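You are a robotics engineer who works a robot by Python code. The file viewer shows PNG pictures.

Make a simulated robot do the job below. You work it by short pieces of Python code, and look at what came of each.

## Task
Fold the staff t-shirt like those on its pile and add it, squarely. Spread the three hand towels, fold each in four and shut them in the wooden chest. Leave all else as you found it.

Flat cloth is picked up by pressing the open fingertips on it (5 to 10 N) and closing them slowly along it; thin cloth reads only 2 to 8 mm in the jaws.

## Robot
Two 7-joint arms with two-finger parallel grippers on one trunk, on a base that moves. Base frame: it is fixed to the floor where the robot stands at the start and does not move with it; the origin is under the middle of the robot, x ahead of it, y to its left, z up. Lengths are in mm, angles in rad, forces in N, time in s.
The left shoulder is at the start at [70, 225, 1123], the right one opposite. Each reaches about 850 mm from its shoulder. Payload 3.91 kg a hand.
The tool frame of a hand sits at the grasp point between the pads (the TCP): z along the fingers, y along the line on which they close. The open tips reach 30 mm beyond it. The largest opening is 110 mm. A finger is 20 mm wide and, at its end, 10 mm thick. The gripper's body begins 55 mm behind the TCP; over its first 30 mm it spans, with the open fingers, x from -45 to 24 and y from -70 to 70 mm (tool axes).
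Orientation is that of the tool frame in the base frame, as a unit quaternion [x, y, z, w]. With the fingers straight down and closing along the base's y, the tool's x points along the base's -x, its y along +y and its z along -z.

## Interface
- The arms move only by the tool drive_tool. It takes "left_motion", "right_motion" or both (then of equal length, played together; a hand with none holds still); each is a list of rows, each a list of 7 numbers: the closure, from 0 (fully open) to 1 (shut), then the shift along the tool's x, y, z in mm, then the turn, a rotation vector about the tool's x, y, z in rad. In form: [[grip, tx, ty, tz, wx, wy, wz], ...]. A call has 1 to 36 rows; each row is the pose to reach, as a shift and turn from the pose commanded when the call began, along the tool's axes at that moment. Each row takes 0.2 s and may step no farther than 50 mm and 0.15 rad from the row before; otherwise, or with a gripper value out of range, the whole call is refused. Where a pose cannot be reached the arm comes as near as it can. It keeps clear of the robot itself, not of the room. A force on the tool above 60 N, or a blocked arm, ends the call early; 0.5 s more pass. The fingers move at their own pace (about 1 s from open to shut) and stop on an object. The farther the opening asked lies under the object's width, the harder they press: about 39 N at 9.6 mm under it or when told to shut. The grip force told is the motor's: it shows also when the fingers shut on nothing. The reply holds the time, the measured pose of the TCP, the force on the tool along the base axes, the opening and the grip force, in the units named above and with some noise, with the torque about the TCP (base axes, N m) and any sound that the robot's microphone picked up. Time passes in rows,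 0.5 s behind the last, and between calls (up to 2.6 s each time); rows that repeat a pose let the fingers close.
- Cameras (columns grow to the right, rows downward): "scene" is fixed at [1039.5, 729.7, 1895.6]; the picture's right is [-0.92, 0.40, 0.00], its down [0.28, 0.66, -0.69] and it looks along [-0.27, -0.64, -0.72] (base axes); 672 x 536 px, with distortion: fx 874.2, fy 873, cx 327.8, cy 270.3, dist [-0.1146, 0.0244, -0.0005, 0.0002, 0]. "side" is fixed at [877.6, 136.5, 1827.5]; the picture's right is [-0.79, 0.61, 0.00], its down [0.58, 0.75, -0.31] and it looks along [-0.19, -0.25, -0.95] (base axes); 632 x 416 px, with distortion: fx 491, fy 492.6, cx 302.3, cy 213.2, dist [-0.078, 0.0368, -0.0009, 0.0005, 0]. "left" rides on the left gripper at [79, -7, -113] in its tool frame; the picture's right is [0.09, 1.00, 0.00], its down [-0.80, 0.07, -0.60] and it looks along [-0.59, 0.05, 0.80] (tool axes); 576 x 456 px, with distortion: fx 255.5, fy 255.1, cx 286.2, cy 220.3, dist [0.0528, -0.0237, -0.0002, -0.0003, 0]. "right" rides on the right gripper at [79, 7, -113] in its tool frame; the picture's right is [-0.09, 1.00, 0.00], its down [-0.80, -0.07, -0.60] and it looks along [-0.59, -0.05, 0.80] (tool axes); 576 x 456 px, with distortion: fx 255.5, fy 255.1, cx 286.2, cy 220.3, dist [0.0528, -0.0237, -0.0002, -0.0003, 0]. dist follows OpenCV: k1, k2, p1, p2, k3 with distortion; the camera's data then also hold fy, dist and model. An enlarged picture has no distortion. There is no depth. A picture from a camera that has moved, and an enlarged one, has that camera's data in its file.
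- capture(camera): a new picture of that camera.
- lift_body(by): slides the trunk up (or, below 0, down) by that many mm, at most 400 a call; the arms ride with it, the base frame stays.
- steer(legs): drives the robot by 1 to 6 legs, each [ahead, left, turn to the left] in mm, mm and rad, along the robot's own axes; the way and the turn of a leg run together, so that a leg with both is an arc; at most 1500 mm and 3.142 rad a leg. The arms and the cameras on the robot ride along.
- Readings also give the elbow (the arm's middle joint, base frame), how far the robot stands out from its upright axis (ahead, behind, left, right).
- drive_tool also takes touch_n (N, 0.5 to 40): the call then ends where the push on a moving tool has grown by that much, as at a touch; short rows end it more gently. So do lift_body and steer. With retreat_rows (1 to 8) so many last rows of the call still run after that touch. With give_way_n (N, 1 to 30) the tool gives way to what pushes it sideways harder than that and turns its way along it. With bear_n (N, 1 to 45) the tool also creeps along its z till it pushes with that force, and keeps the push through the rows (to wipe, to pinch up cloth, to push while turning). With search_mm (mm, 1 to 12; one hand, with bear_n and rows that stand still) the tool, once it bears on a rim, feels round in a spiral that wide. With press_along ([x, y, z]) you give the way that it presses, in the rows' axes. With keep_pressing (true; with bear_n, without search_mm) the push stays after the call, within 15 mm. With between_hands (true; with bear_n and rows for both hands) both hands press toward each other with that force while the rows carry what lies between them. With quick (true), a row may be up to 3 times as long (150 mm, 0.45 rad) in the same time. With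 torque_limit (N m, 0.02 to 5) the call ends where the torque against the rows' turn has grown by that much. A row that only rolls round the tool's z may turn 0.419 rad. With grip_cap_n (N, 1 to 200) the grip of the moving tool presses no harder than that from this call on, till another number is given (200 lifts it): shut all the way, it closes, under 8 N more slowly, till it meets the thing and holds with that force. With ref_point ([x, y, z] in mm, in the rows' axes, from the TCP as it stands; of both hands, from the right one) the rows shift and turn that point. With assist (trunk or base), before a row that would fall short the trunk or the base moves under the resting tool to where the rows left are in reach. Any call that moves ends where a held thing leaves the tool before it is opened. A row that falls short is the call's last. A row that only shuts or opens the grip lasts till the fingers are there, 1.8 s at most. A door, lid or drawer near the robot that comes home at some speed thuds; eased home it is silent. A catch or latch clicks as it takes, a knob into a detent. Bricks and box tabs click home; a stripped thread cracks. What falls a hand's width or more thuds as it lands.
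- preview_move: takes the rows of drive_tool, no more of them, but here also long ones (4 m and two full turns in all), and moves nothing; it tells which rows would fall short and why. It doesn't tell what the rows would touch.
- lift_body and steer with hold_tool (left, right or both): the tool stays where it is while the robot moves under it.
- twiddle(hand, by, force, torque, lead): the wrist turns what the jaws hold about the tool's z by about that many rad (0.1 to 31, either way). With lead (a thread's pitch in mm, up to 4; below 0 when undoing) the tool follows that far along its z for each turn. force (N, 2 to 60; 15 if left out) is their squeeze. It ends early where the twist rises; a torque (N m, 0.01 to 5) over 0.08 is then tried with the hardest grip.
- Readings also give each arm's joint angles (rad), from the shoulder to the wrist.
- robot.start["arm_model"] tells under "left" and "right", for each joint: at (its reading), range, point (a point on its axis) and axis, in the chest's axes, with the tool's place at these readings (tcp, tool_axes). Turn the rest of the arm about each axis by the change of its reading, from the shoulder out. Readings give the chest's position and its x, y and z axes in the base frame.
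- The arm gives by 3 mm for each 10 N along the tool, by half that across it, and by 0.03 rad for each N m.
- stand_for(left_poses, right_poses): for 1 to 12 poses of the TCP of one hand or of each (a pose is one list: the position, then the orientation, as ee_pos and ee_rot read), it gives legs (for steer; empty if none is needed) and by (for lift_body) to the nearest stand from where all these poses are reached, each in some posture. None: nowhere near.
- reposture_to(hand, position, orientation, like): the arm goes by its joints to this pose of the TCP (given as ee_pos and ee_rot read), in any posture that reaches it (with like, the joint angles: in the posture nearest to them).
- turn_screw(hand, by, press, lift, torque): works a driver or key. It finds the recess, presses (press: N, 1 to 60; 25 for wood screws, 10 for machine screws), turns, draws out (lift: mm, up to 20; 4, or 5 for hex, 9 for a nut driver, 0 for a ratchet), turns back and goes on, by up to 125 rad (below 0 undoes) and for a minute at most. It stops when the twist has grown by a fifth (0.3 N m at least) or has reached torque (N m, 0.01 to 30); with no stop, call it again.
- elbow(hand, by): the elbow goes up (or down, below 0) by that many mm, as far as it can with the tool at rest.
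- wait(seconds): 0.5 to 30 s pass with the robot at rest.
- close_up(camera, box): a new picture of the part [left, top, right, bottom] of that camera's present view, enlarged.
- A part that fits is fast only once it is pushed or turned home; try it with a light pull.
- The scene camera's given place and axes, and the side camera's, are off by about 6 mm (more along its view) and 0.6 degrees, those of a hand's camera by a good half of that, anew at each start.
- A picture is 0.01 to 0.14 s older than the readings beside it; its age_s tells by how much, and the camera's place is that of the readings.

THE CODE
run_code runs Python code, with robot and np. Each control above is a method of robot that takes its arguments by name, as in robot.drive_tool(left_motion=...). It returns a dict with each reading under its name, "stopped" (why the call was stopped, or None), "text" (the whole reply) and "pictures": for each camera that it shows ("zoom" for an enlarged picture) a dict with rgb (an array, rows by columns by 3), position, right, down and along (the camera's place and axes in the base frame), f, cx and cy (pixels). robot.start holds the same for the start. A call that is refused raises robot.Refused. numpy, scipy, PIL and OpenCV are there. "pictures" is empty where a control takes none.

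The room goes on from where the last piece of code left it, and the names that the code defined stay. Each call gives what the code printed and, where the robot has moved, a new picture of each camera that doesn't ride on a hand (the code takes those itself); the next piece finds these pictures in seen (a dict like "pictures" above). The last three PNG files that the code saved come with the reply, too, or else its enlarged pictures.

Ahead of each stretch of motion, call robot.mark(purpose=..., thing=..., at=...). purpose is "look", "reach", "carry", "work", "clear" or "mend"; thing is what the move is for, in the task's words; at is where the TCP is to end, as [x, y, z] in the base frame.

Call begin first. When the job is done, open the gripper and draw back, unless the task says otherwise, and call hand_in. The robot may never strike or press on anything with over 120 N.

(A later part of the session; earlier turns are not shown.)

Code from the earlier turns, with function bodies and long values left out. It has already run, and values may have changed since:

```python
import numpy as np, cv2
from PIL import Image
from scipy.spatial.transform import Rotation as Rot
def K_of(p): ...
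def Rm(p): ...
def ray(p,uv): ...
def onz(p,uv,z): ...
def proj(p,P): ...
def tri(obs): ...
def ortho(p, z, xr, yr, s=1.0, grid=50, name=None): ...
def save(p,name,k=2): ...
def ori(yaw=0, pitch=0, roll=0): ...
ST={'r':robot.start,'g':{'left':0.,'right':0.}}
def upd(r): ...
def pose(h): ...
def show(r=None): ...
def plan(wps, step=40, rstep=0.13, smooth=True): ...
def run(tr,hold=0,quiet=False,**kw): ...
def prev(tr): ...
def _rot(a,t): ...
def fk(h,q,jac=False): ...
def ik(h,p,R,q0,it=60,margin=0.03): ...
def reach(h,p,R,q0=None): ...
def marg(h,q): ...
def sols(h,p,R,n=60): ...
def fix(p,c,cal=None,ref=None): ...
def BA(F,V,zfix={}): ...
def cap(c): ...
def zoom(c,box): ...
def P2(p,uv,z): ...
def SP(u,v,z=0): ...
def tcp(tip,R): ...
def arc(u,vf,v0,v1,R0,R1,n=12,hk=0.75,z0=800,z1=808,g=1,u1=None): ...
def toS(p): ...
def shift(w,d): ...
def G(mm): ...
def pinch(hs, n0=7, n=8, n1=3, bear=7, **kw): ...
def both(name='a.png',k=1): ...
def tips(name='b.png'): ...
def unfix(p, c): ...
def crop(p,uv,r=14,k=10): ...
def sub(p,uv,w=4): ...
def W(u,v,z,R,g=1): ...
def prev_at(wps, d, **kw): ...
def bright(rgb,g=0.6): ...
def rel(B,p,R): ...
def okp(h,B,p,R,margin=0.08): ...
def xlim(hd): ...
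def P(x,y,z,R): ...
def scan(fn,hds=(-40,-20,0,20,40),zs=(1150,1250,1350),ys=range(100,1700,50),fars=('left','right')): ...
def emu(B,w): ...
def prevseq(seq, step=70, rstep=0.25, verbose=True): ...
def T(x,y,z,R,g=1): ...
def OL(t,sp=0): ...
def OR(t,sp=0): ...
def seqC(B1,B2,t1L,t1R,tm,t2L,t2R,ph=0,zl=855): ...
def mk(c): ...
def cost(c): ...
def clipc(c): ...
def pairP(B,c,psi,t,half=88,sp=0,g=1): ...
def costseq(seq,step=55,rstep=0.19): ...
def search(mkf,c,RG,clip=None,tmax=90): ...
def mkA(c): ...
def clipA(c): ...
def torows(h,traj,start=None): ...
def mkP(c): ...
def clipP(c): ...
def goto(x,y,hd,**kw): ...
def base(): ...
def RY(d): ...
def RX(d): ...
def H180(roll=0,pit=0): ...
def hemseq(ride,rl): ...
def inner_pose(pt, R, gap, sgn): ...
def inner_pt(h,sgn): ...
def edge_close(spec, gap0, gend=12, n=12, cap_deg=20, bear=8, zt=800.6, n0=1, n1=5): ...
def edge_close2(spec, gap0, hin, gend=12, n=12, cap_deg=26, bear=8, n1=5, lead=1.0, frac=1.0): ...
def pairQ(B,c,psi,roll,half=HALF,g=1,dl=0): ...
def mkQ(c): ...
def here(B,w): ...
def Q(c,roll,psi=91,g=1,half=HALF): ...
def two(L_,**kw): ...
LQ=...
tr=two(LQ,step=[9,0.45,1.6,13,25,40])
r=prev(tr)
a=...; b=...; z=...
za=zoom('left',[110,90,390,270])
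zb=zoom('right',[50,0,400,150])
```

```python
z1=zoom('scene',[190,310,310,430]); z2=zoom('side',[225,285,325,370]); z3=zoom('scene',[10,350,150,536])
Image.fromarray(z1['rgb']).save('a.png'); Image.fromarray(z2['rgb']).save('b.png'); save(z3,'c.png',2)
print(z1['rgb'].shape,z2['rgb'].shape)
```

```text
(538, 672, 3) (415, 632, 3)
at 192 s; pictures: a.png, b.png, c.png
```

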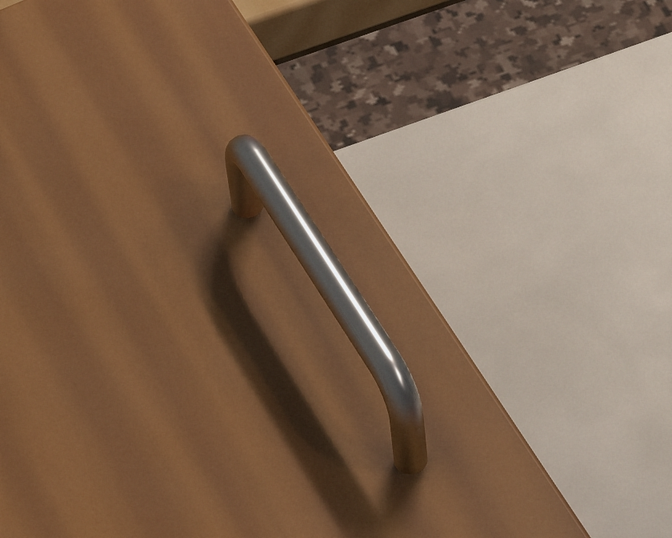

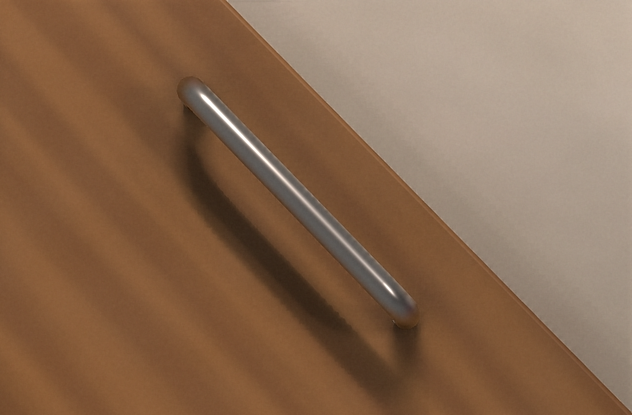

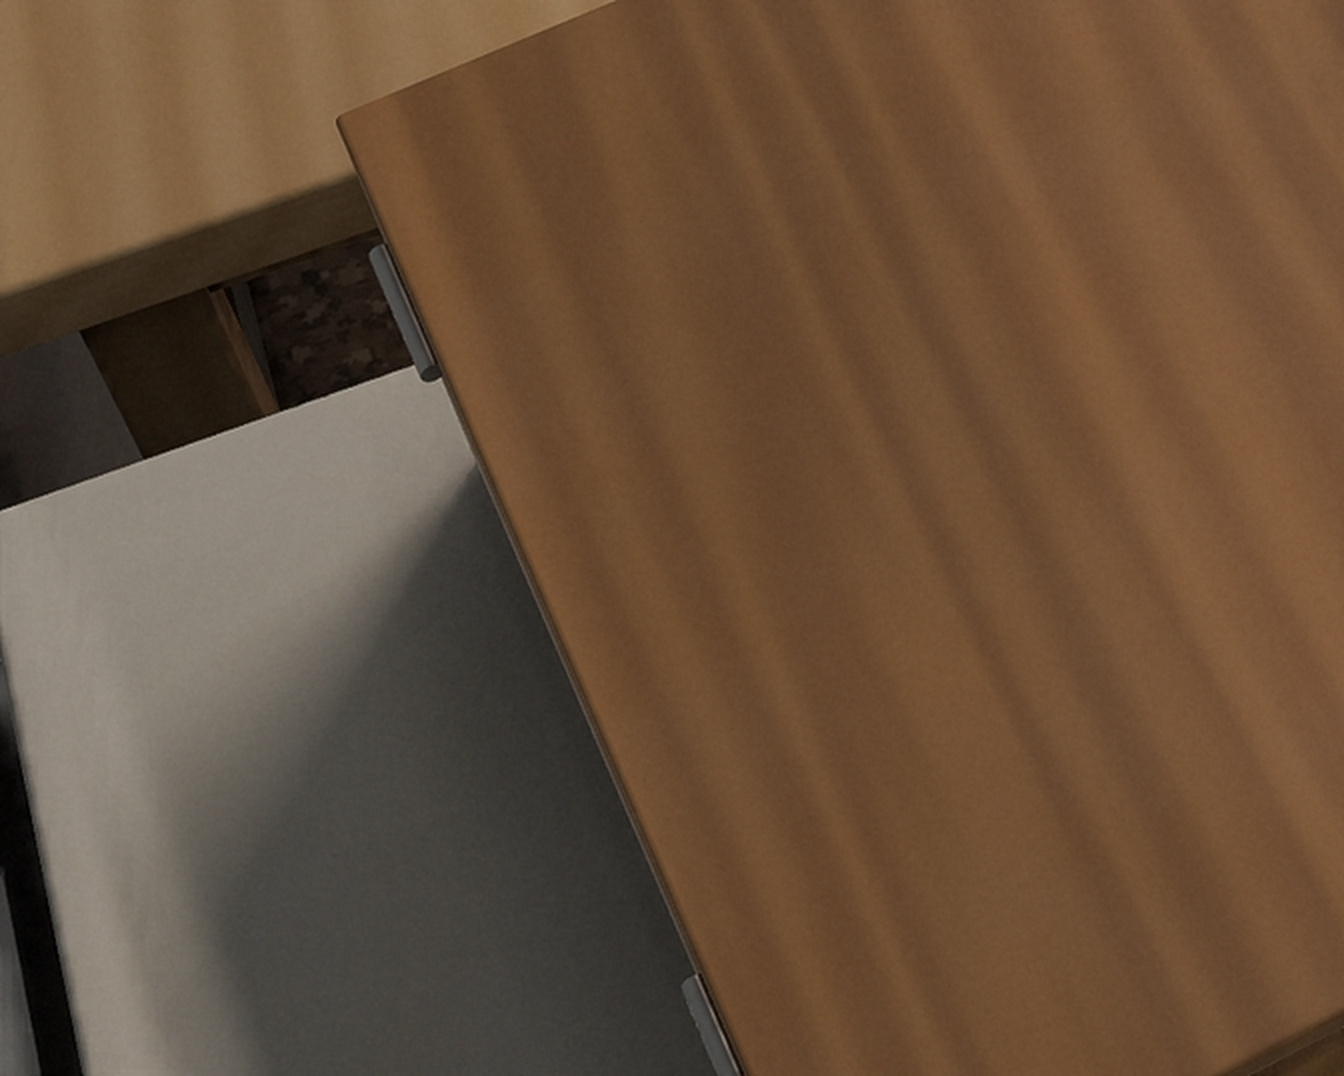

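```python
scn=cap('scene'); sdn=cap('side')
print('c2',tri([(scn,(332,470)),(sdn,(353.7,383.7)),(zb,(980/2,558/2))]) , tri([(scn,(332,470)),(sdn,(353.7,383.7)),(zb,(1032/2,692/2))]))
ZL=943
print('lid corners scene',onz(scn,[(216,296),(332,470),(36,370)],ZL).round(),'side',onz(sdn,[(221,250),(354,384),(106,355.5)],ZL).round())
print('feet',onz(z1,[(244,211),(409,465)],ZL).round(1),onz(z2,[(194,104),(404,319)],ZL).round(1))
for z_ in(970,974,978): print(z_,onz(z1,[(252,162),(393,374)],z_).round(1).tolist(),onz(z2,[(203,100),(395,301)],z_).round(1).tolist())
for z_ in(935,939,943): print('hinge',z_,onz(z3,np.array([(378,250),(431,374),(690,985)])/2,z_).round(1).tolist())
```

```text
c2 (array([810.3, 211.3, 903.8]), [25.4, 6.3, 30.2]) (array([817.8, 204.5, 943.6]), [1.0, 2.1, 2.9])
lid corners scene [[ 859. -133.  943.]
 [ 817.  204.  943.]
 [1133.  -99.  943.]] side [[ 859. -132.  943.]
 [ 816.  204.  943.]
 [1132. -101.  943.]]
feet [[877.9 -16.3 943. ]
 [863.1  93.  943. ]] [[879.1 -14.8 943. ]
 [864.8  94.5 943. ]]
970 [[874.2, -12.3, 970.0], [861.5, 79.3, 970.0]] [[875.7, -9.4, 970.0], [864.0, 89.0, 970.0]]
974 [[874.9, -9.1, 974.0], [862.3, 82.1, 974.0]] [[875.8, -8.7, 974.0], [864.0, 89.2, 974.0]]
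978 [[875.7, -5.9, 978.0], [863.1, 84.9, 978.0]] [[875.8, -8.0, 978.0], [864.1, 89.4, 978.0]]
hinge 935 [[1132.2, -61.4, 935.0], [1127.0, -20.4, 935.0], [1104.8, 158.6, 935.0]]
hinge 939 [[1131.8, -58.1, 939.0], [1126.6, -17.3, 939.0], [1104.5, 161.0, 939.0]]
hinge 943 [[1131.4, -54.8, 943.0], [1126.3, -14.1, 943.0], [1104.2, 163.4, 943.0]]
at 192 s; pictures: none, as the robot has not moved
```

```python
CH=7.2; fv=np.array([np.cos(np.radians(CH)),np.sin(np.radians(CH)),0]); HB=np.array([870.7,39,976.]); HG=HB+fv*246.9-[0,0,38]
def bar(th):
    t=np.radians(th); x,z=-246.9,38.
    return HG+fv*(x*np.cos(t)+z*np.sin(t))+np.array([0,0,-x*np.sin(t)+z*np.cos(t)])
def RH(p): return Rot.from_euler('z',CH,degrees=True)*RY(-p)*ori(-90,0)
def LW(th,p,g,back=0,dep=15):
    R=RH(p); return (bar(th)-R.apply([0,0,30-dep+back]),R,g)
def pl(th,p0): return min(p0,107-th)
for B in((410,240,35,1414),(410,240,35,1350),(400,260,42,1380),(420,240,25,1380)):
  for p0 in(35,):
    print(B,p0)
    prevseq([(B,None,LW(0,p0,0,back=70))]+[(B,None,LW(th,pl(th,p0),0)) for th in(0,20,40,60,75,90,100,105)],step=40,rstep=0.15)
```

```text
(410, 240, 35, 1414) 35
  wp rows [7, 8, 10, 13, 15, 16, 18, 19, 20] right hand would fall short: row 2..12 (row 2: joint 4, 5 at its end; short by 36.0 mm and 0.105 rad; another posture of the arm reaches the last pose)
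(410, 240, 35, 1350) 35
  wp rows [6, 8, 10, 13, 15, 16, 18, 19, 20] right hand would fall short: row 1..20 (row 1: joint 4, 5 at its end; short by 5.0 mm and 0.017 rad; another posture of the arm reaches the last pose)
(400, 260, 42, 1380) 35
  wp rows [8, 10, 12, 14, 17, 18, 20, 21, 22] right hand would fall short: row 2..20 (row 2: joint 4, 5 at its end; short by 39.0 mm and 0.105 rad; another posture of the arm reaches the last pose)
(420, 240, 25, 1380) 35
  wp rows [5, 7, 9, 11, 14, 15, 17, 18, 19] right hand would fall short: row 2..19 (row 2: joint 4, 5 at its end; short by 29.0 mm and 0.105 rad; another posture of the arm reaches the last pose)
at 192 s; pictures: scene, side
```

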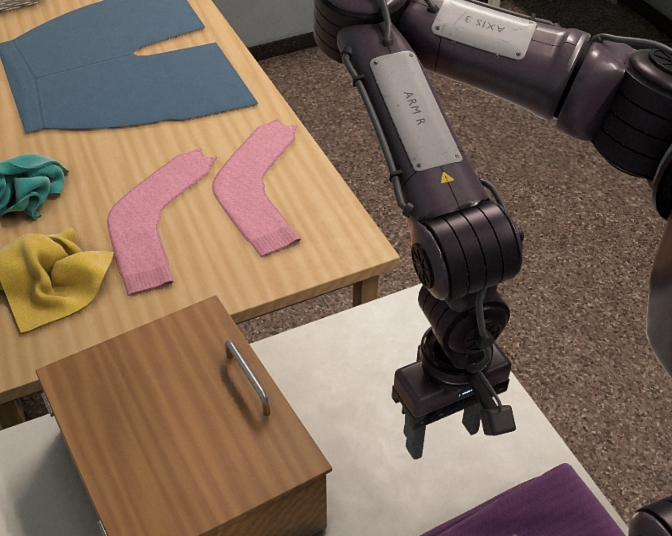

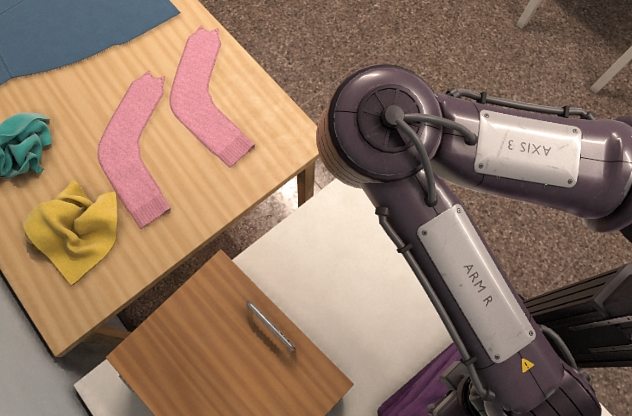

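```python
def plid(th,c): return min(np.interp(th,[0,30,65],[c['pa'],c['pb'],c['pc']]),107-th)
def mkL(c):
    B=(c['bx'],c['by'],c['hd'],c['cz'])
    return [(B,None,LW(0,c['pa'],0,back=50))]+[(B,None,LW(th,plid(th,c),0)) for th in(0,15,30,45,65,80,90,100,105)]
def clipL(c):
    t=np.radians(c['hd']); c['bx']=min(c['bx'],448-45+80*np.cos(t)-100*np.sin(abs(t))); return c
cL=search(mkL,dict(bx=410,by=260,hd=30,cz=1414,pa=0,pb=5,pc=25),dict(bx=(360,470),by=(230,400),hd=(10,45),cz=(1400,1430),pa=(-10,15),pb=(-10,20),pc=(5,35)),clipL,tmax=60)
```

```text
0 {'bx': 410, 'by': 260, 'hd': 34, 'cz': 1414, 'pa': 6, 'pb': -7, 'pc': 35}
  wp rows [5, 6, 7, 8, 10, 12, 14, 15, 16, 16] every row is in reach
at 192 s; pictures: scene, side
```

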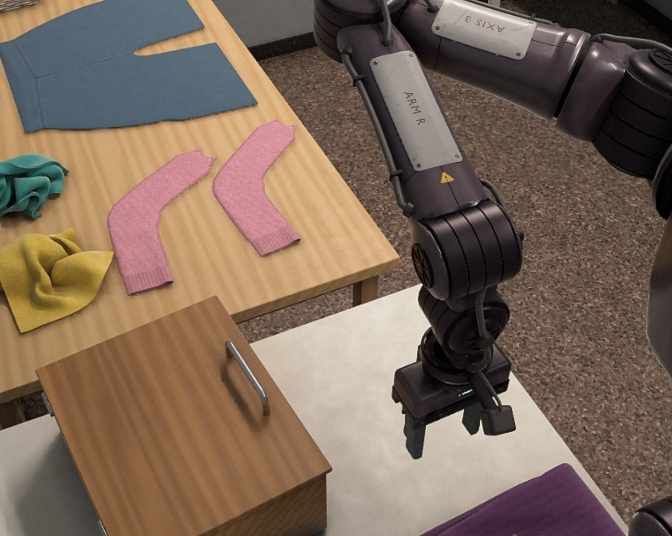

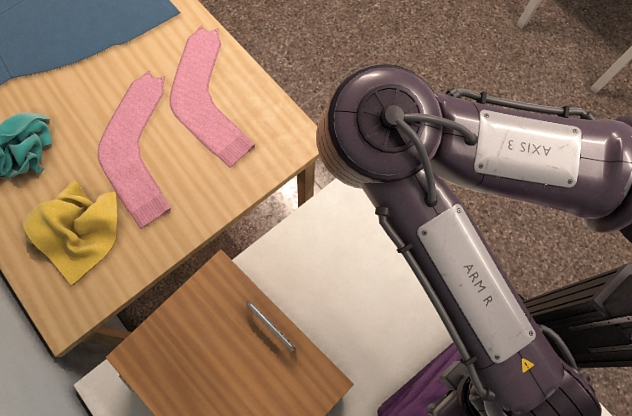

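```python
robot.mark(purpose='reach',thing='wooden chest',at=LW(0,0,0)[0].tolist())
goto(410,260,34)
tr=plan({'right':[LW(0,0,G(45),back=70),LW(0,0,G(45),back=35)]},step=[40,20]); r=prev(tr)
if 'every row' in r['text']:
    run(tr); b=cap('right'); im=cv2.resize(b['rgb'],None,fx=2,fy=2,interpolation=cv2.INTER_CUBIC)
    sv=np.array([-fv[1],fv[0],0])
    for P_ in [HB+sv*k for k in(-45,-20,0,20,45)]:
        uv=proj(b,[P_])[0]*2; cv2.circle(im,(int(uv[0]),int(uv[1])),4,(0,255,0),1)
    Image.fromarray(im).save('a.png')
```

```text
t 194.7 stopped None base [409.9, 259.9, 0.59] chestz 1413.7
  left [588.4, 532.2, 1111.3] z [-0.01 -0.   -1.  ] y [ 0.82  0.57 -0.01] F [0.0, -1.1, 0.9] open 59.8 gf 0.1 q [ 1.8   0.68 -1.96  2.38 -1.28 -0.05  1.68] el [445.0, 765.0, 1461.0]
  right [755.8, 283.4, 1111.0] z [-0. -0. -1.] y [ 0.82  0.57 -0.  ] F [2.8, -0.1, -2.5] open 60.5 gf 0.0 q [ 1.84  0.88 -2.02  2.43 -1.28 -0.08 -1.66] el [881.0, 41.0, 1459.0]
9 rows: every row is in reach
t 197.5 stopped None base [409.9, 259.7, 0.59] chestz 1413.5
  left [589.3, 532.2, 1111.1] z [-0.01 -0.   -1.  ] y [ 0.82  0.57 -0.01] F [0.8, 0.2, 1.8] open 59.8 gf 0.0 q [ 1.8   0.68 -1.96  2.38 -1.28 -0.05  1.67] el [445.0, 765.0, 1461.0]
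  right [872.6, 40.7, 1026.1] z [-0.  0. -1.] y [ 0.99  0.12 -0.  ] F [1.5, -0.6, -2.2] open 45.2 gf 0.0 q [ 1.55  1.83 -2.02  2.1  -1.16 -0.22 -2.45] el [706.0, -166.0, 1406.0]
  > right joints allow a turn about the tool's z of: [5.411, -0.524]
at 198 s; pictures: scene, side, a.png
```

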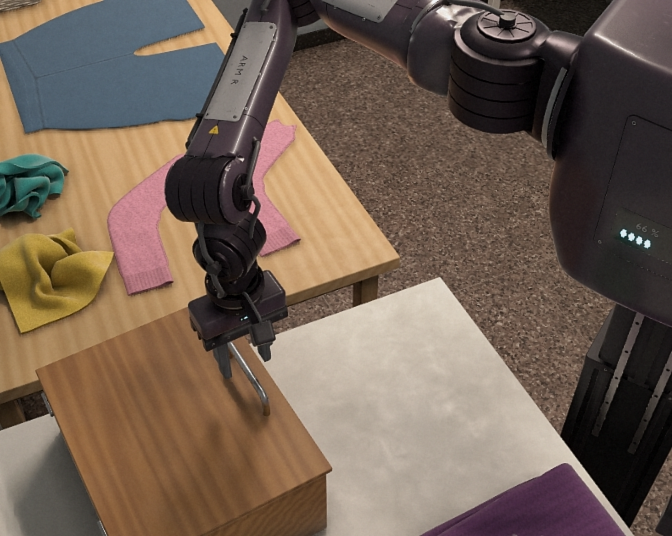

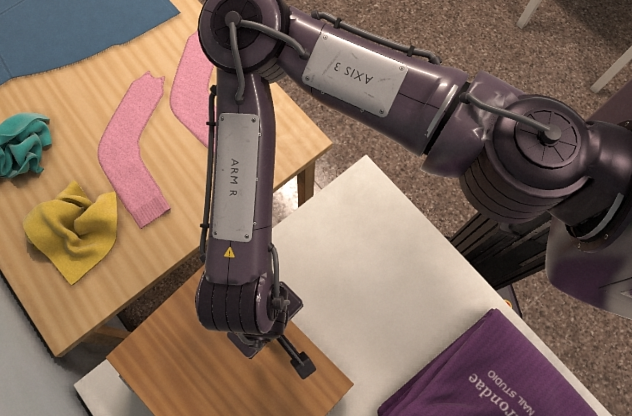

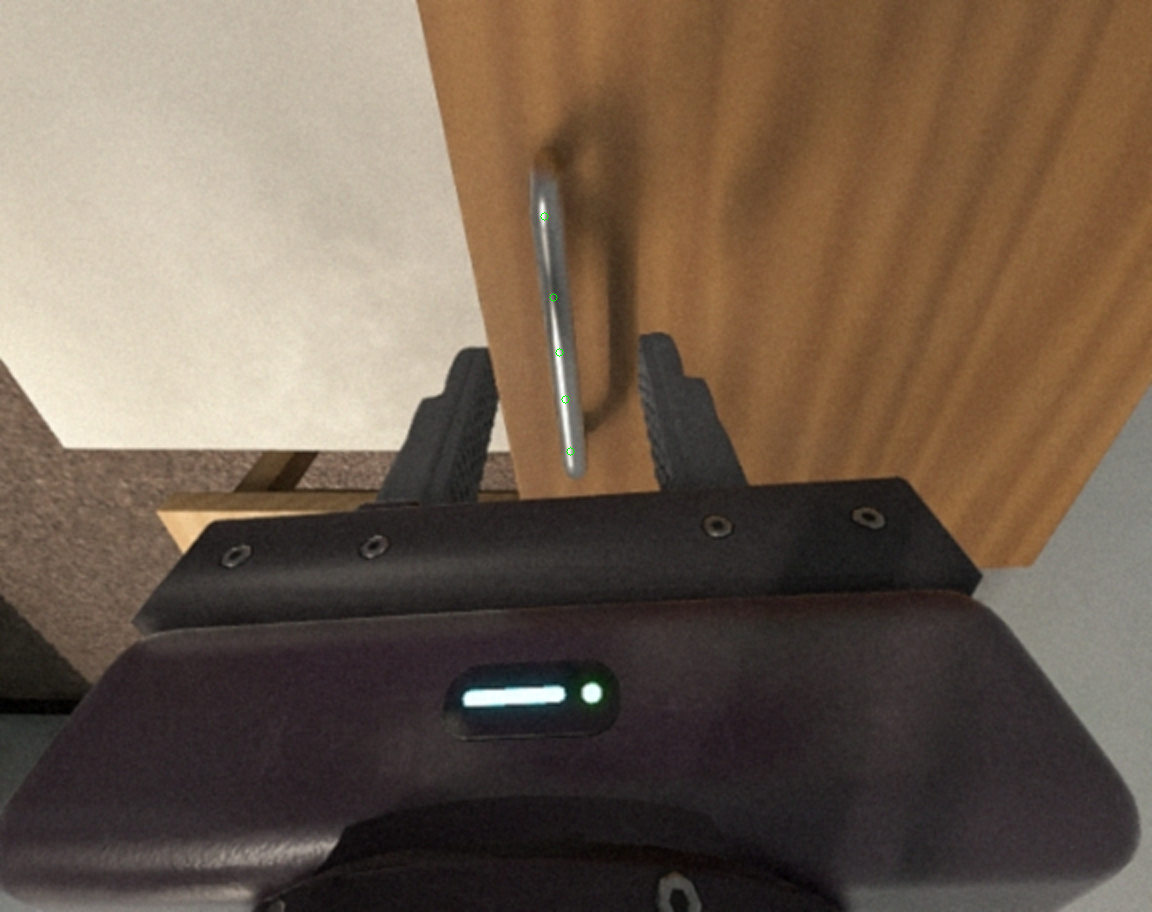

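```python
print(CH,fv,HB,HG)
print(base(), pose('left'), pose('right'))
```

```text
7.2 [0.9921147  0.12533323 0.        ] [870.7  39.  976. ] [1115.65311975   69.94477537  938.        ]
(409.8768535022279, 258.57363584417436, 33.82037165899635, 1413.5) (array([ 589.3,  532.2, 1111.1]), Rotation.from_matrix(array([[-5.69521296e-01,  8.21945307e-01, -7.16981321e-03],
                            [ 8.21969299e-01,  5.69531293e-01, -7.59768271e-04],
                            [ 3.45894502e-03, -6.32607055e-03, -9.99974008e-01]]))) (array([ 872.6,   40.7, 1026.1]), Rotation.from_matrix(array([[-0.12416   ,  0.9922608 , -0.00167475],
                            [ 0.9922528 ,  0.124166  ,  0.0041449 ],
                            [ 0.00432076, -0.00114714, -0.99999001]])))
at 198 s; pictures: none, as the robot has not moved
```

```python
a,b=both('a.png')
save(cap('scene'),'b.png',1.6); save(cap('side'),'c.png',1.8)
```

```text
Traceback (most recent call last):
  File "code88", line 2, in <module>
    save(cap('scene'),'b.png',1.6); save(cap('side'),'c.png',1.8)
    ~~~~^^^^^^^^^^^^^^^^^^^^^^^^^^
  File "code2", line 51, in save
    im=Image.fromarray(p['rgb']); im.resize((im.width*k,im.height*k),Image.LANCZOS).save(name)
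                                  ~~~~~~~~~^^^^^^^^^^^^^^^^^^^^^^^^^^^^^^^^^^^^^^^^
TypeError: 'float' object cannot be interpreted as an integer
at 198 s; pictures: a.png
```

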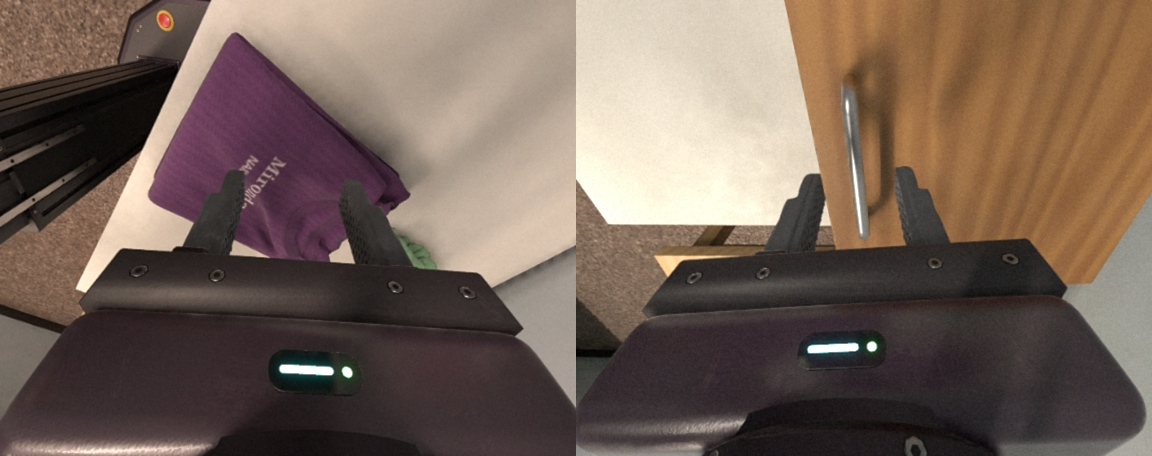

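```python
def save(p,name,k=1):
    im=Image.fromarray(p['rgb'] if isinstance(p,dict) else p); im.resize((int(im.width*k),int(im.height*k)),Image.LANCZOS).save(name)
def pl(th): return float(np.interp(th,[0,30,65,87,107,120],[0,0,20,20,0,-13]))
tr=plan({'right':[LW(0,0,G(30))]},step=15)
r=run(tr,quiet=True); 
r=upd(robot.drive_tool(right_motion=[[1,0,0,0,0,0,0]],grip_cap_n=20)); ST['g']['right']=1.; show(r)
tr={'right':[LW(t,pl(t),1) for t in [1.5,4,8,13,19,25,31,37,43,48]]}
prev(tr)
save(cap('right'),'a.png',1.5)
```

```text
t 200.0 stopped None base [410.0, 259.7, 0.59] chestz 1413.5
  left [589.0, 532.2, 1111.1] z [-0.01 -0.   -1.  ] y [ 0.82  0.57 -0.01] F [0.3, -0.6, 0.6] open 59.8 gf 0.0 q [ 1.8   0.68 -1.96  2.38 -1.28 -0.05  1.67] el [444.0, 765.0, 1461.0]
  right [871.3, 38.6, 991.0] z [ 0. -0. -1.] y [0.99 0.12 0.  ] F [5.0, 2.5, -1.7] open 9.9 gf 24.0 q [ 1.49  1.77 -2.1   2.05 -1.   -0.26 -2.48] el [722.1, -159.0, 1407.0]
  > right joints allow a turn about the tool's z of: [5.585, -0.524]
10 rows: every row is in reach
at 200 s; pictures: scene, side, a.png
```

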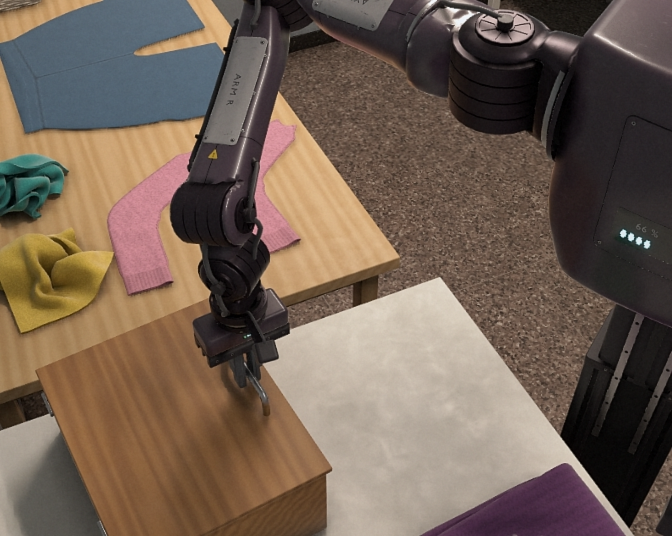

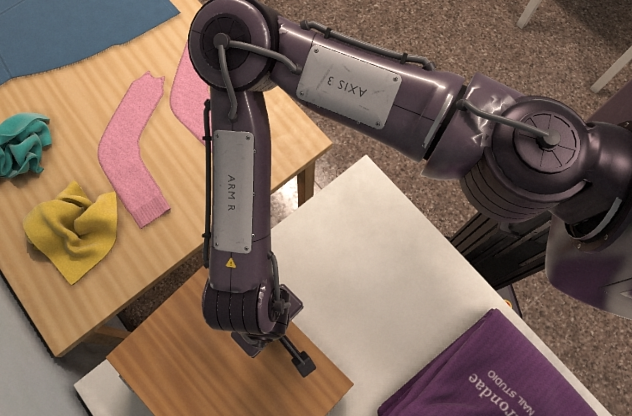

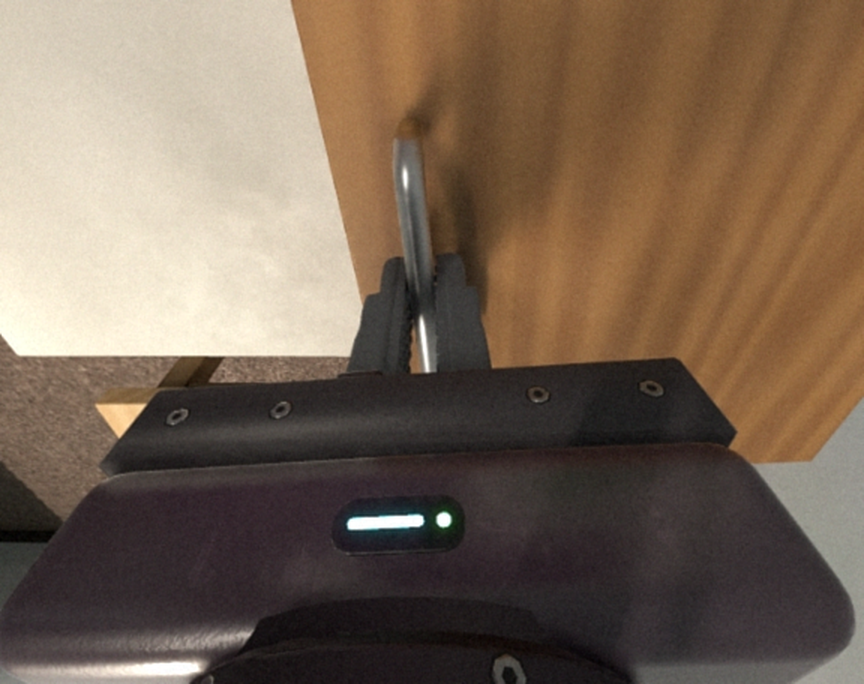

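```python
robot.mark(purpose='work',thing='wooden chest',at=[float(v) for v in LW(100,7,1)[0]])
r=run(tr)
save(cap('right'),'a.png',1.5)
```

```text
t 202.6 stopped None base [409.8, 259.7, 0.59] chestz 1414.2
  left [588.8, 531.8, 1111.1] z [-0.01 -0.   -1.  ] y [ 0.82  0.57 -0.01] F [0.1, 0.2, 0.0] open 59.8 gf 0.0 q [ 1.8   0.68 -1.97  2.38 -1.27 -0.05  1.67] el [445.0, 765.0, 1462.0]
  right [976.5, 52.3, 1163.0] z [ 0.17  0.01 -0.98] y [0.98 0.12 0.17] F [0.2, -1.6, -1.8] open 9.9 gf 19.1 q [ 1.23  1.77 -1.24  2.02 -1.41 -0.07 -2.41] el [727.0, -156.0, 1435.0]
  > right joints allow a turn about the tool's z of: [5.411, -0.524]
at 203 s; pictures: scene, side, a.png
```

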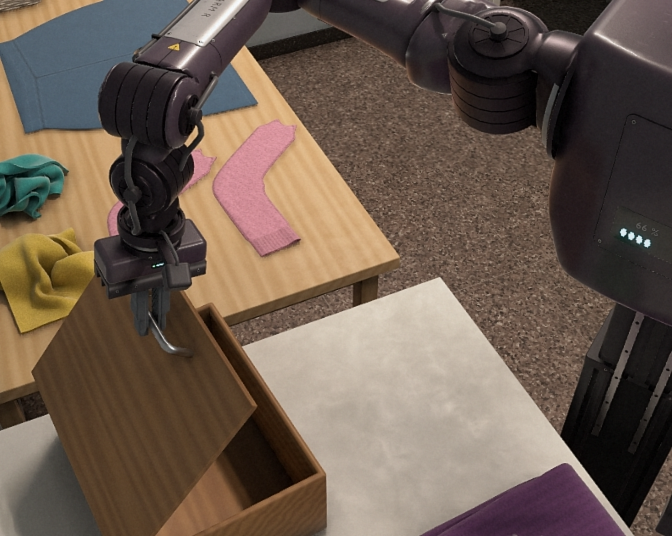

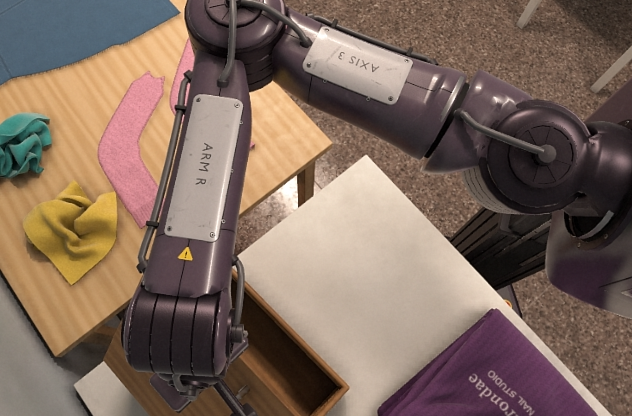

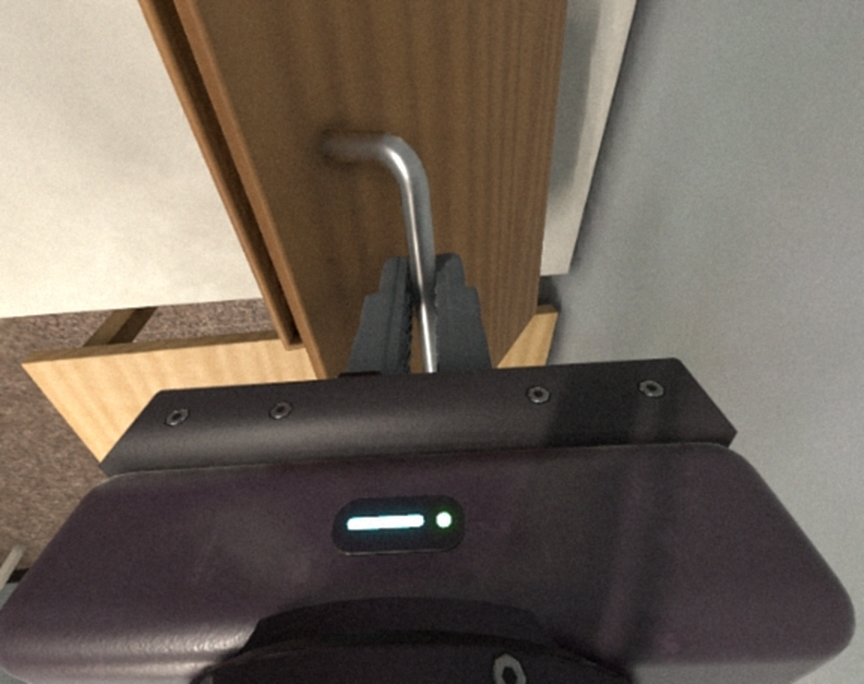

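```python
z=zoom('right',[320,130,440,240]); save(bright(z['rgb'],0.7),'a.png',1.5)
pr=cap('right'); 
s=zoom('side',[0,230,200,416]); save(bright(s['rgb'],0.7),'b.png',1.5)
l=cap('left'); save(l,'c.png',1.5)
print(z['rgb'].shape,s['rgb'].shape)
```

```text
(454, 576, 3) (415, 632, 3)
at 203 s; pictures: a.png, b.png, c.png
```

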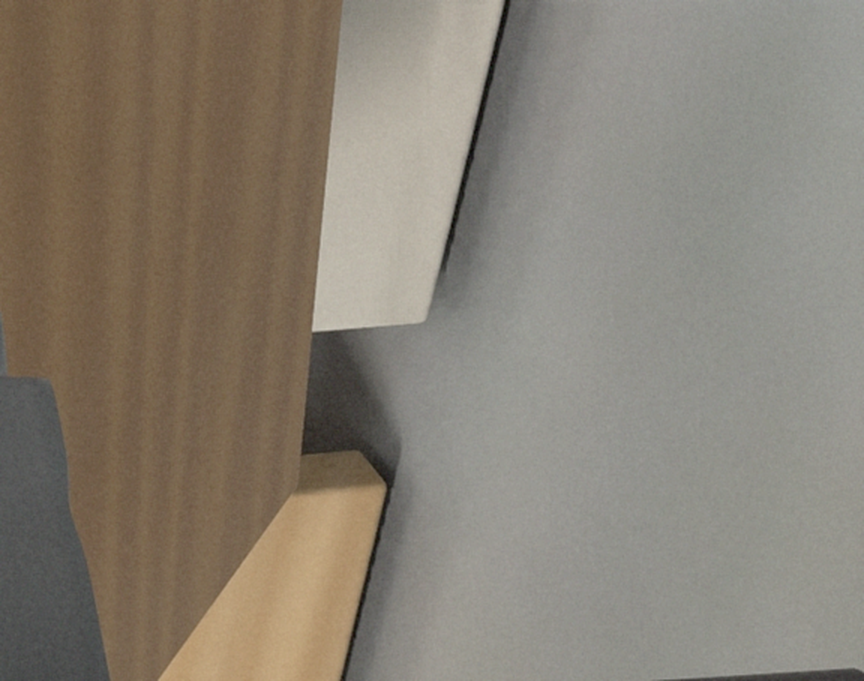

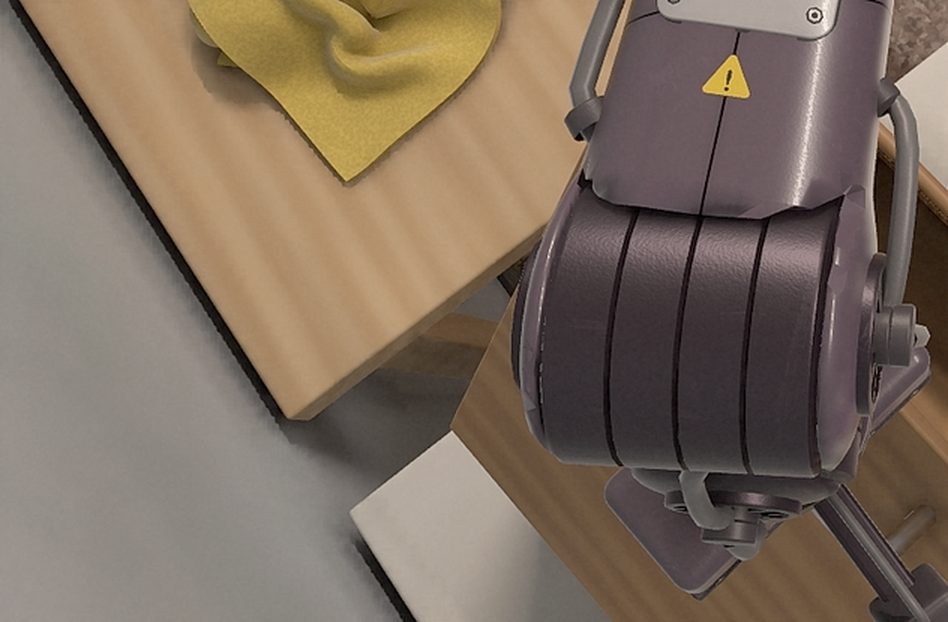

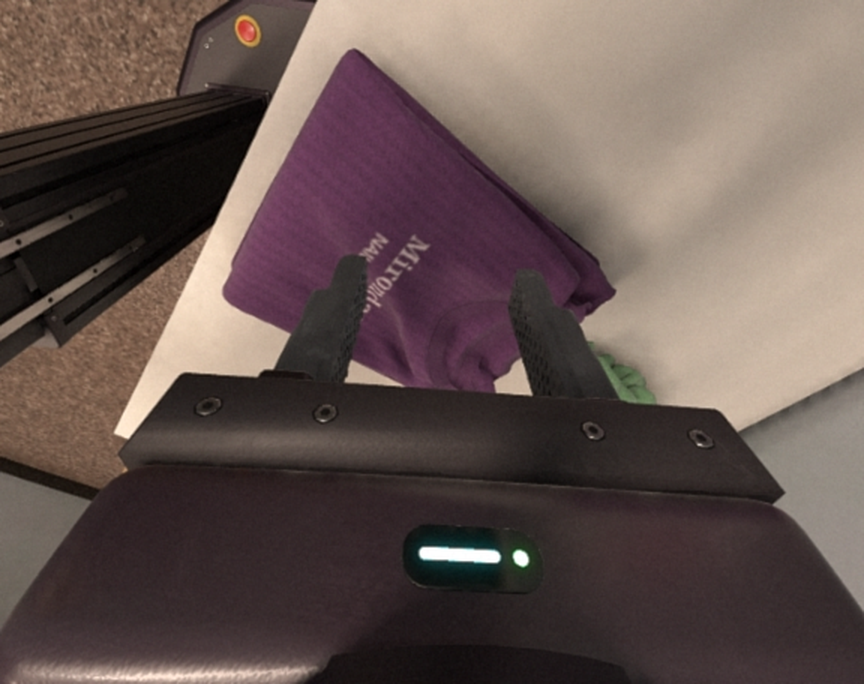

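```python
def pl(th): return float(np.interp(th,[0,30,65,88,108,120],[0,0,20,20,0,-12]))
tr={'right':[LW(t,pl(t),1) for t in [52,57,63,69,75,81,86,90,93,95]]}
prev(tr)
r=run(tr,hold=2)
save(cap('right'),'a.png',1.5)
```

```text
10 rows: every row is in reach
t 205.3 stopped None base [409.9, 259.7, 0.59] chestz 1413.5
  left [589.0, 531.8, 1111.3] z [-0.01 -0.   -1.  ] y [ 0.82  0.57 -0.01] F [-1.1, 1.0, 1.6] open 59.8 gf 0.0 q [ 1.8   0.68 -1.96  2.38 -1.28 -0.05  1.67] el [443.0, 765.0, 1461.0]
  right [1172.0, 77.3, 1195.4] z [ 0.23  0.03 -0.97] y [0.97 0.12 0.23] F [3.5, -2.9, -0.9] open 9.9 gf 19.1 q [ 1.64  1.22 -1.51  1.09 -1.46 -0.11 -2.81] el [847.0, -48.0, 1423.0]
  > right joints allow a turn about the tool's z of: [5.76, -0.175]
at 205 s; pictures: scene, side, a.png
```

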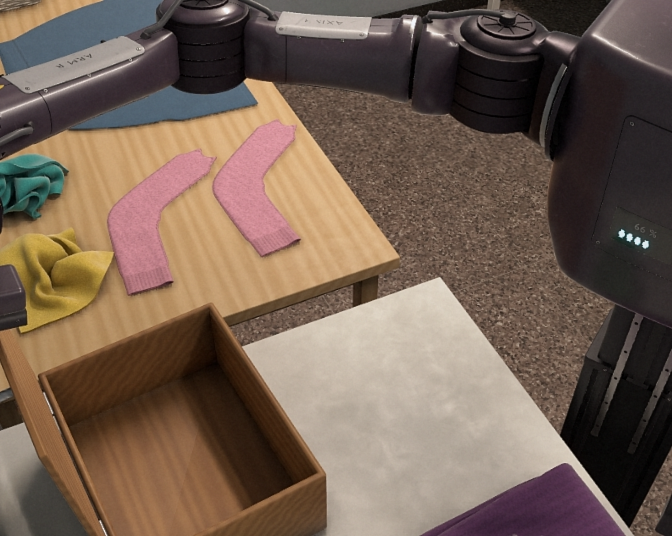

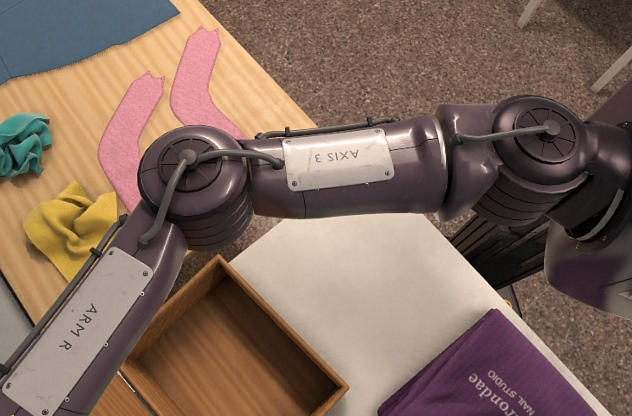

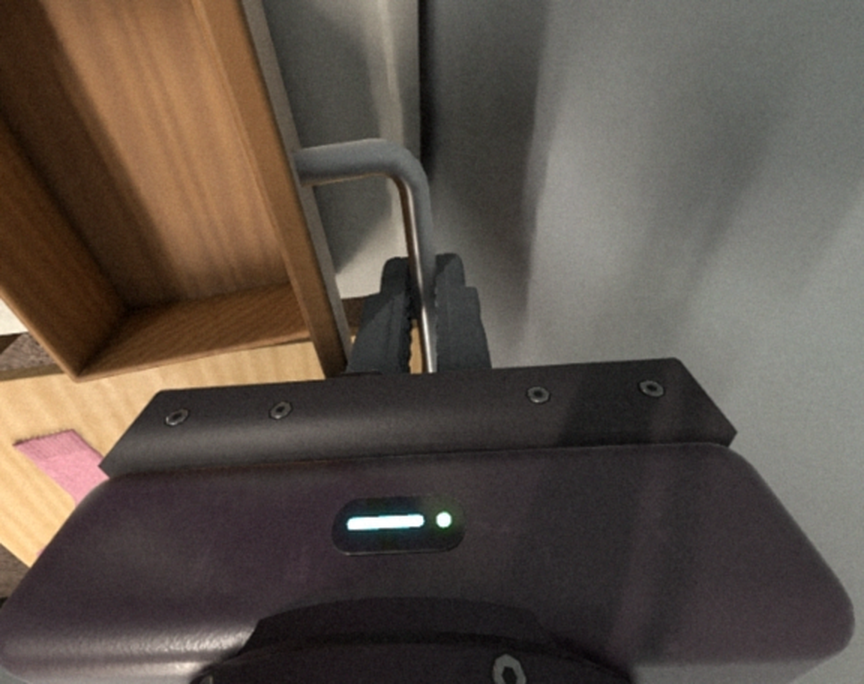

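```python
tr={'right':[LW(t,pl(t)+1,1) for t in [96,97,98,99,100,101]]}
prev(tr)
r=run(tr,hold=0,touch_n=5)
save(cap('right'),'a.png',1.5)
```

```text
6 rows: every row is in reach
t 206.8 stopped stopped in row 5 (right hand): the force on the tool changed by as much as was asked; the commanded pose now lies on the row's line, as far along as the tool got base [409.9, 259.8, 0.59] chestz 1413.1
  left [589.1, 531.9, 1111.3] z [-0.01 -0.   -1.  ] y [ 0.82  0.57 -0.01] F [0.3, 1.2, 0.9] open 59.8 gf 0.0 q [ 1.8   0.68 -1.96  2.39 -1.28 -0.05  1.68] el [443.0, 765.0, 1461.0]
  right [1184.6, 78.9, 1192.3] z [ 0.18  0.03 -0.98] y [0.98 0.12 0.18] F [3.2, -1.5, -5.4] open 9.9 gf 19.3 q [ 1.74  1.11 -1.7   0.92 -1.46  0.   -2.86] el [861.0, -21.0, 1437.0]
  > right joints allow a turn about the tool's z of: [5.76, -0.175]
  > stopped in row 5 (right hand): the force on the tool changed by as much as was asked; the commanded pose now lies on the row's line, as far along as the tool got
at 207 s; pictures: scene, side, a.png
```

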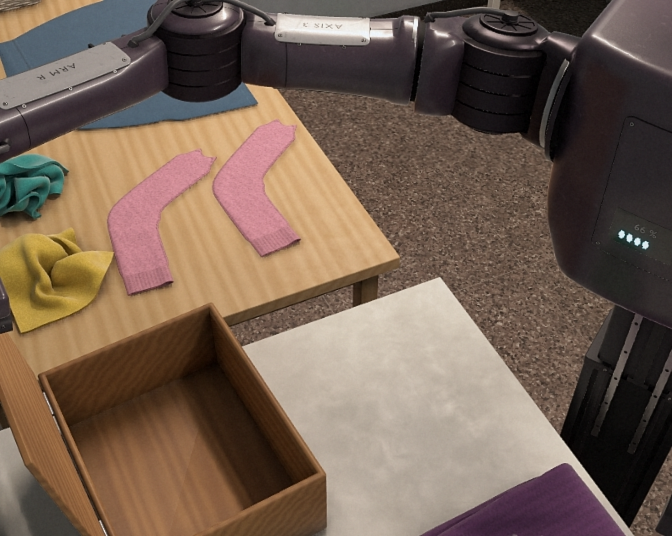

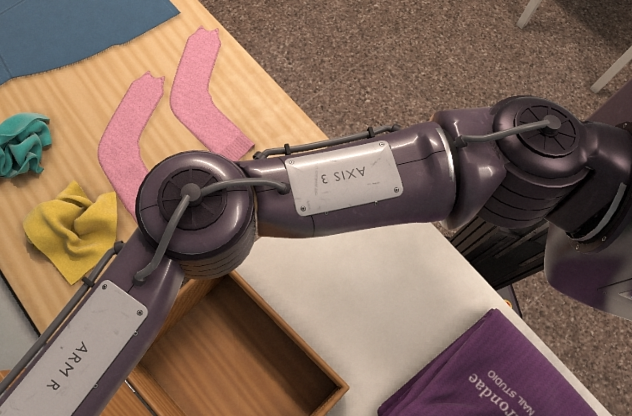

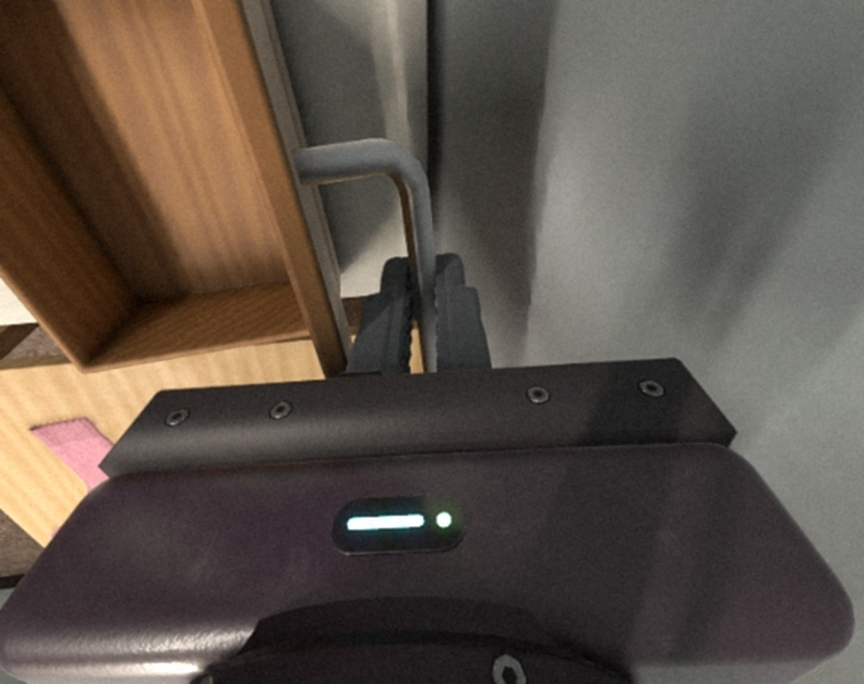

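```python
p,R=pose('right')
r=run({'right':[(p,R,G(12)),(p,R,G(16)),(p,R,G(20))]},hold=2,grip_cap_n=200)
save(zoom('right',[175,60,385,266]),'a.png',1.5)
```

```text
t 209.0 stopped None base [409.9, 259.7, 0.59] chestz 1413.2
  left [589.2, 532.3, 1111.1] z [-0.01 -0.   -1.  ] y [ 0.82  0.57 -0.01] F [-1.3, 0.5, -0.2] open 59.8 gf 0.1 q [ 1.8   0.68 -1.96  2.39 -1.28 -0.05  1.68] el [444.0, 765.0, 1461.0]
  right [1182.8, 79.9, 1190.8] z [ 0.17  0.02 -0.99] y [0.98 0.13 0.17] F [2.8, 1.6, -2.7] open 19.7 gf 0.1 q [ 1.74  1.1  -1.71  0.92 -1.46  0.   -2.87] el [862.0, -19.0, 1437.0]
  > right joints allow a turn about the tool's z of: [5.76, -0.175]
at 209 s; pictures: scene, side, a.png
```

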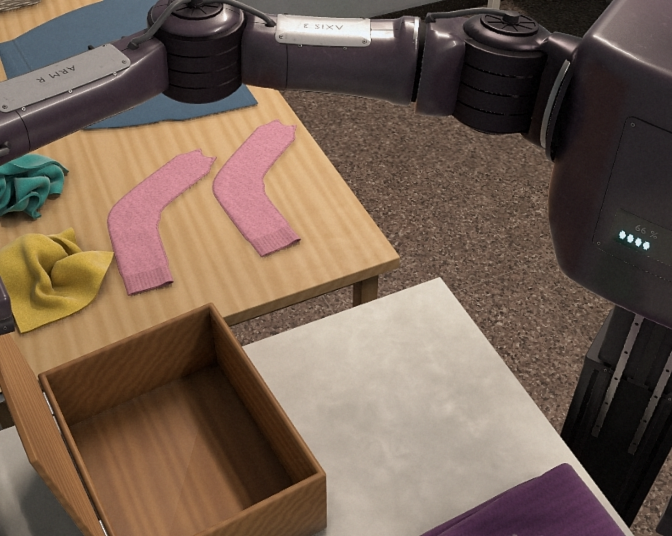

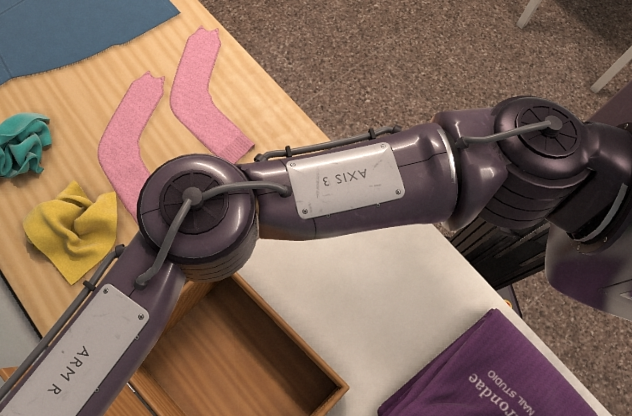

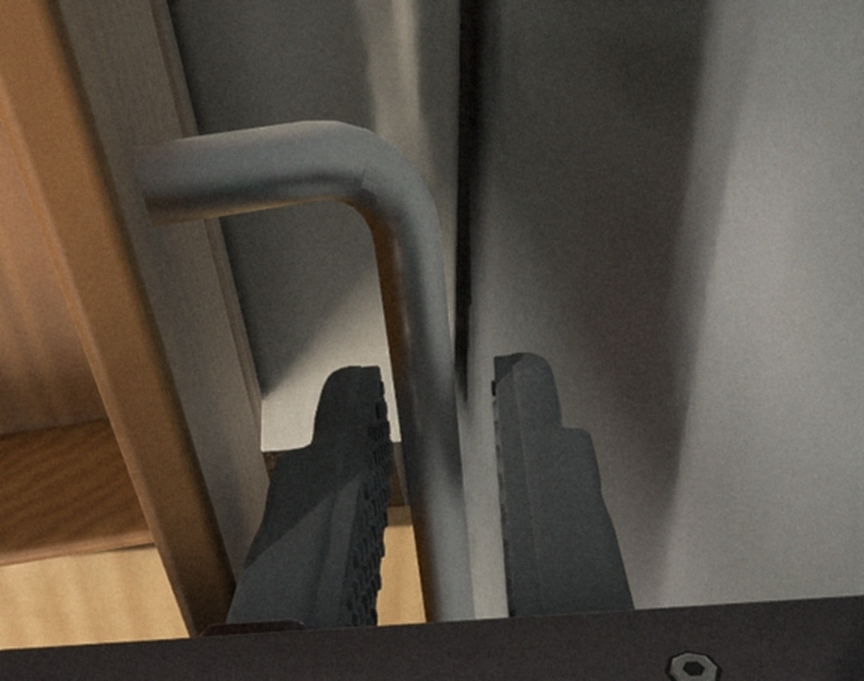

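```python
z1=zoom('scene',[0,215,130,340]); z2=zoom('side',[10,165,130,295]); z3=zoom('side',[0,100,80,190])
save(z1,'a.png',1.5); save(z2,'b.png',1.8); save(z3,'c.png',1.8)
print(z1['rgb'].shape,z2['rgb'].shape,z3['rgb'].shape)
```

```text
(538, 672, 3) (415, 632, 3) (415, 632, 3)
at 209 s; pictures: a.png, b.png, c.png
```

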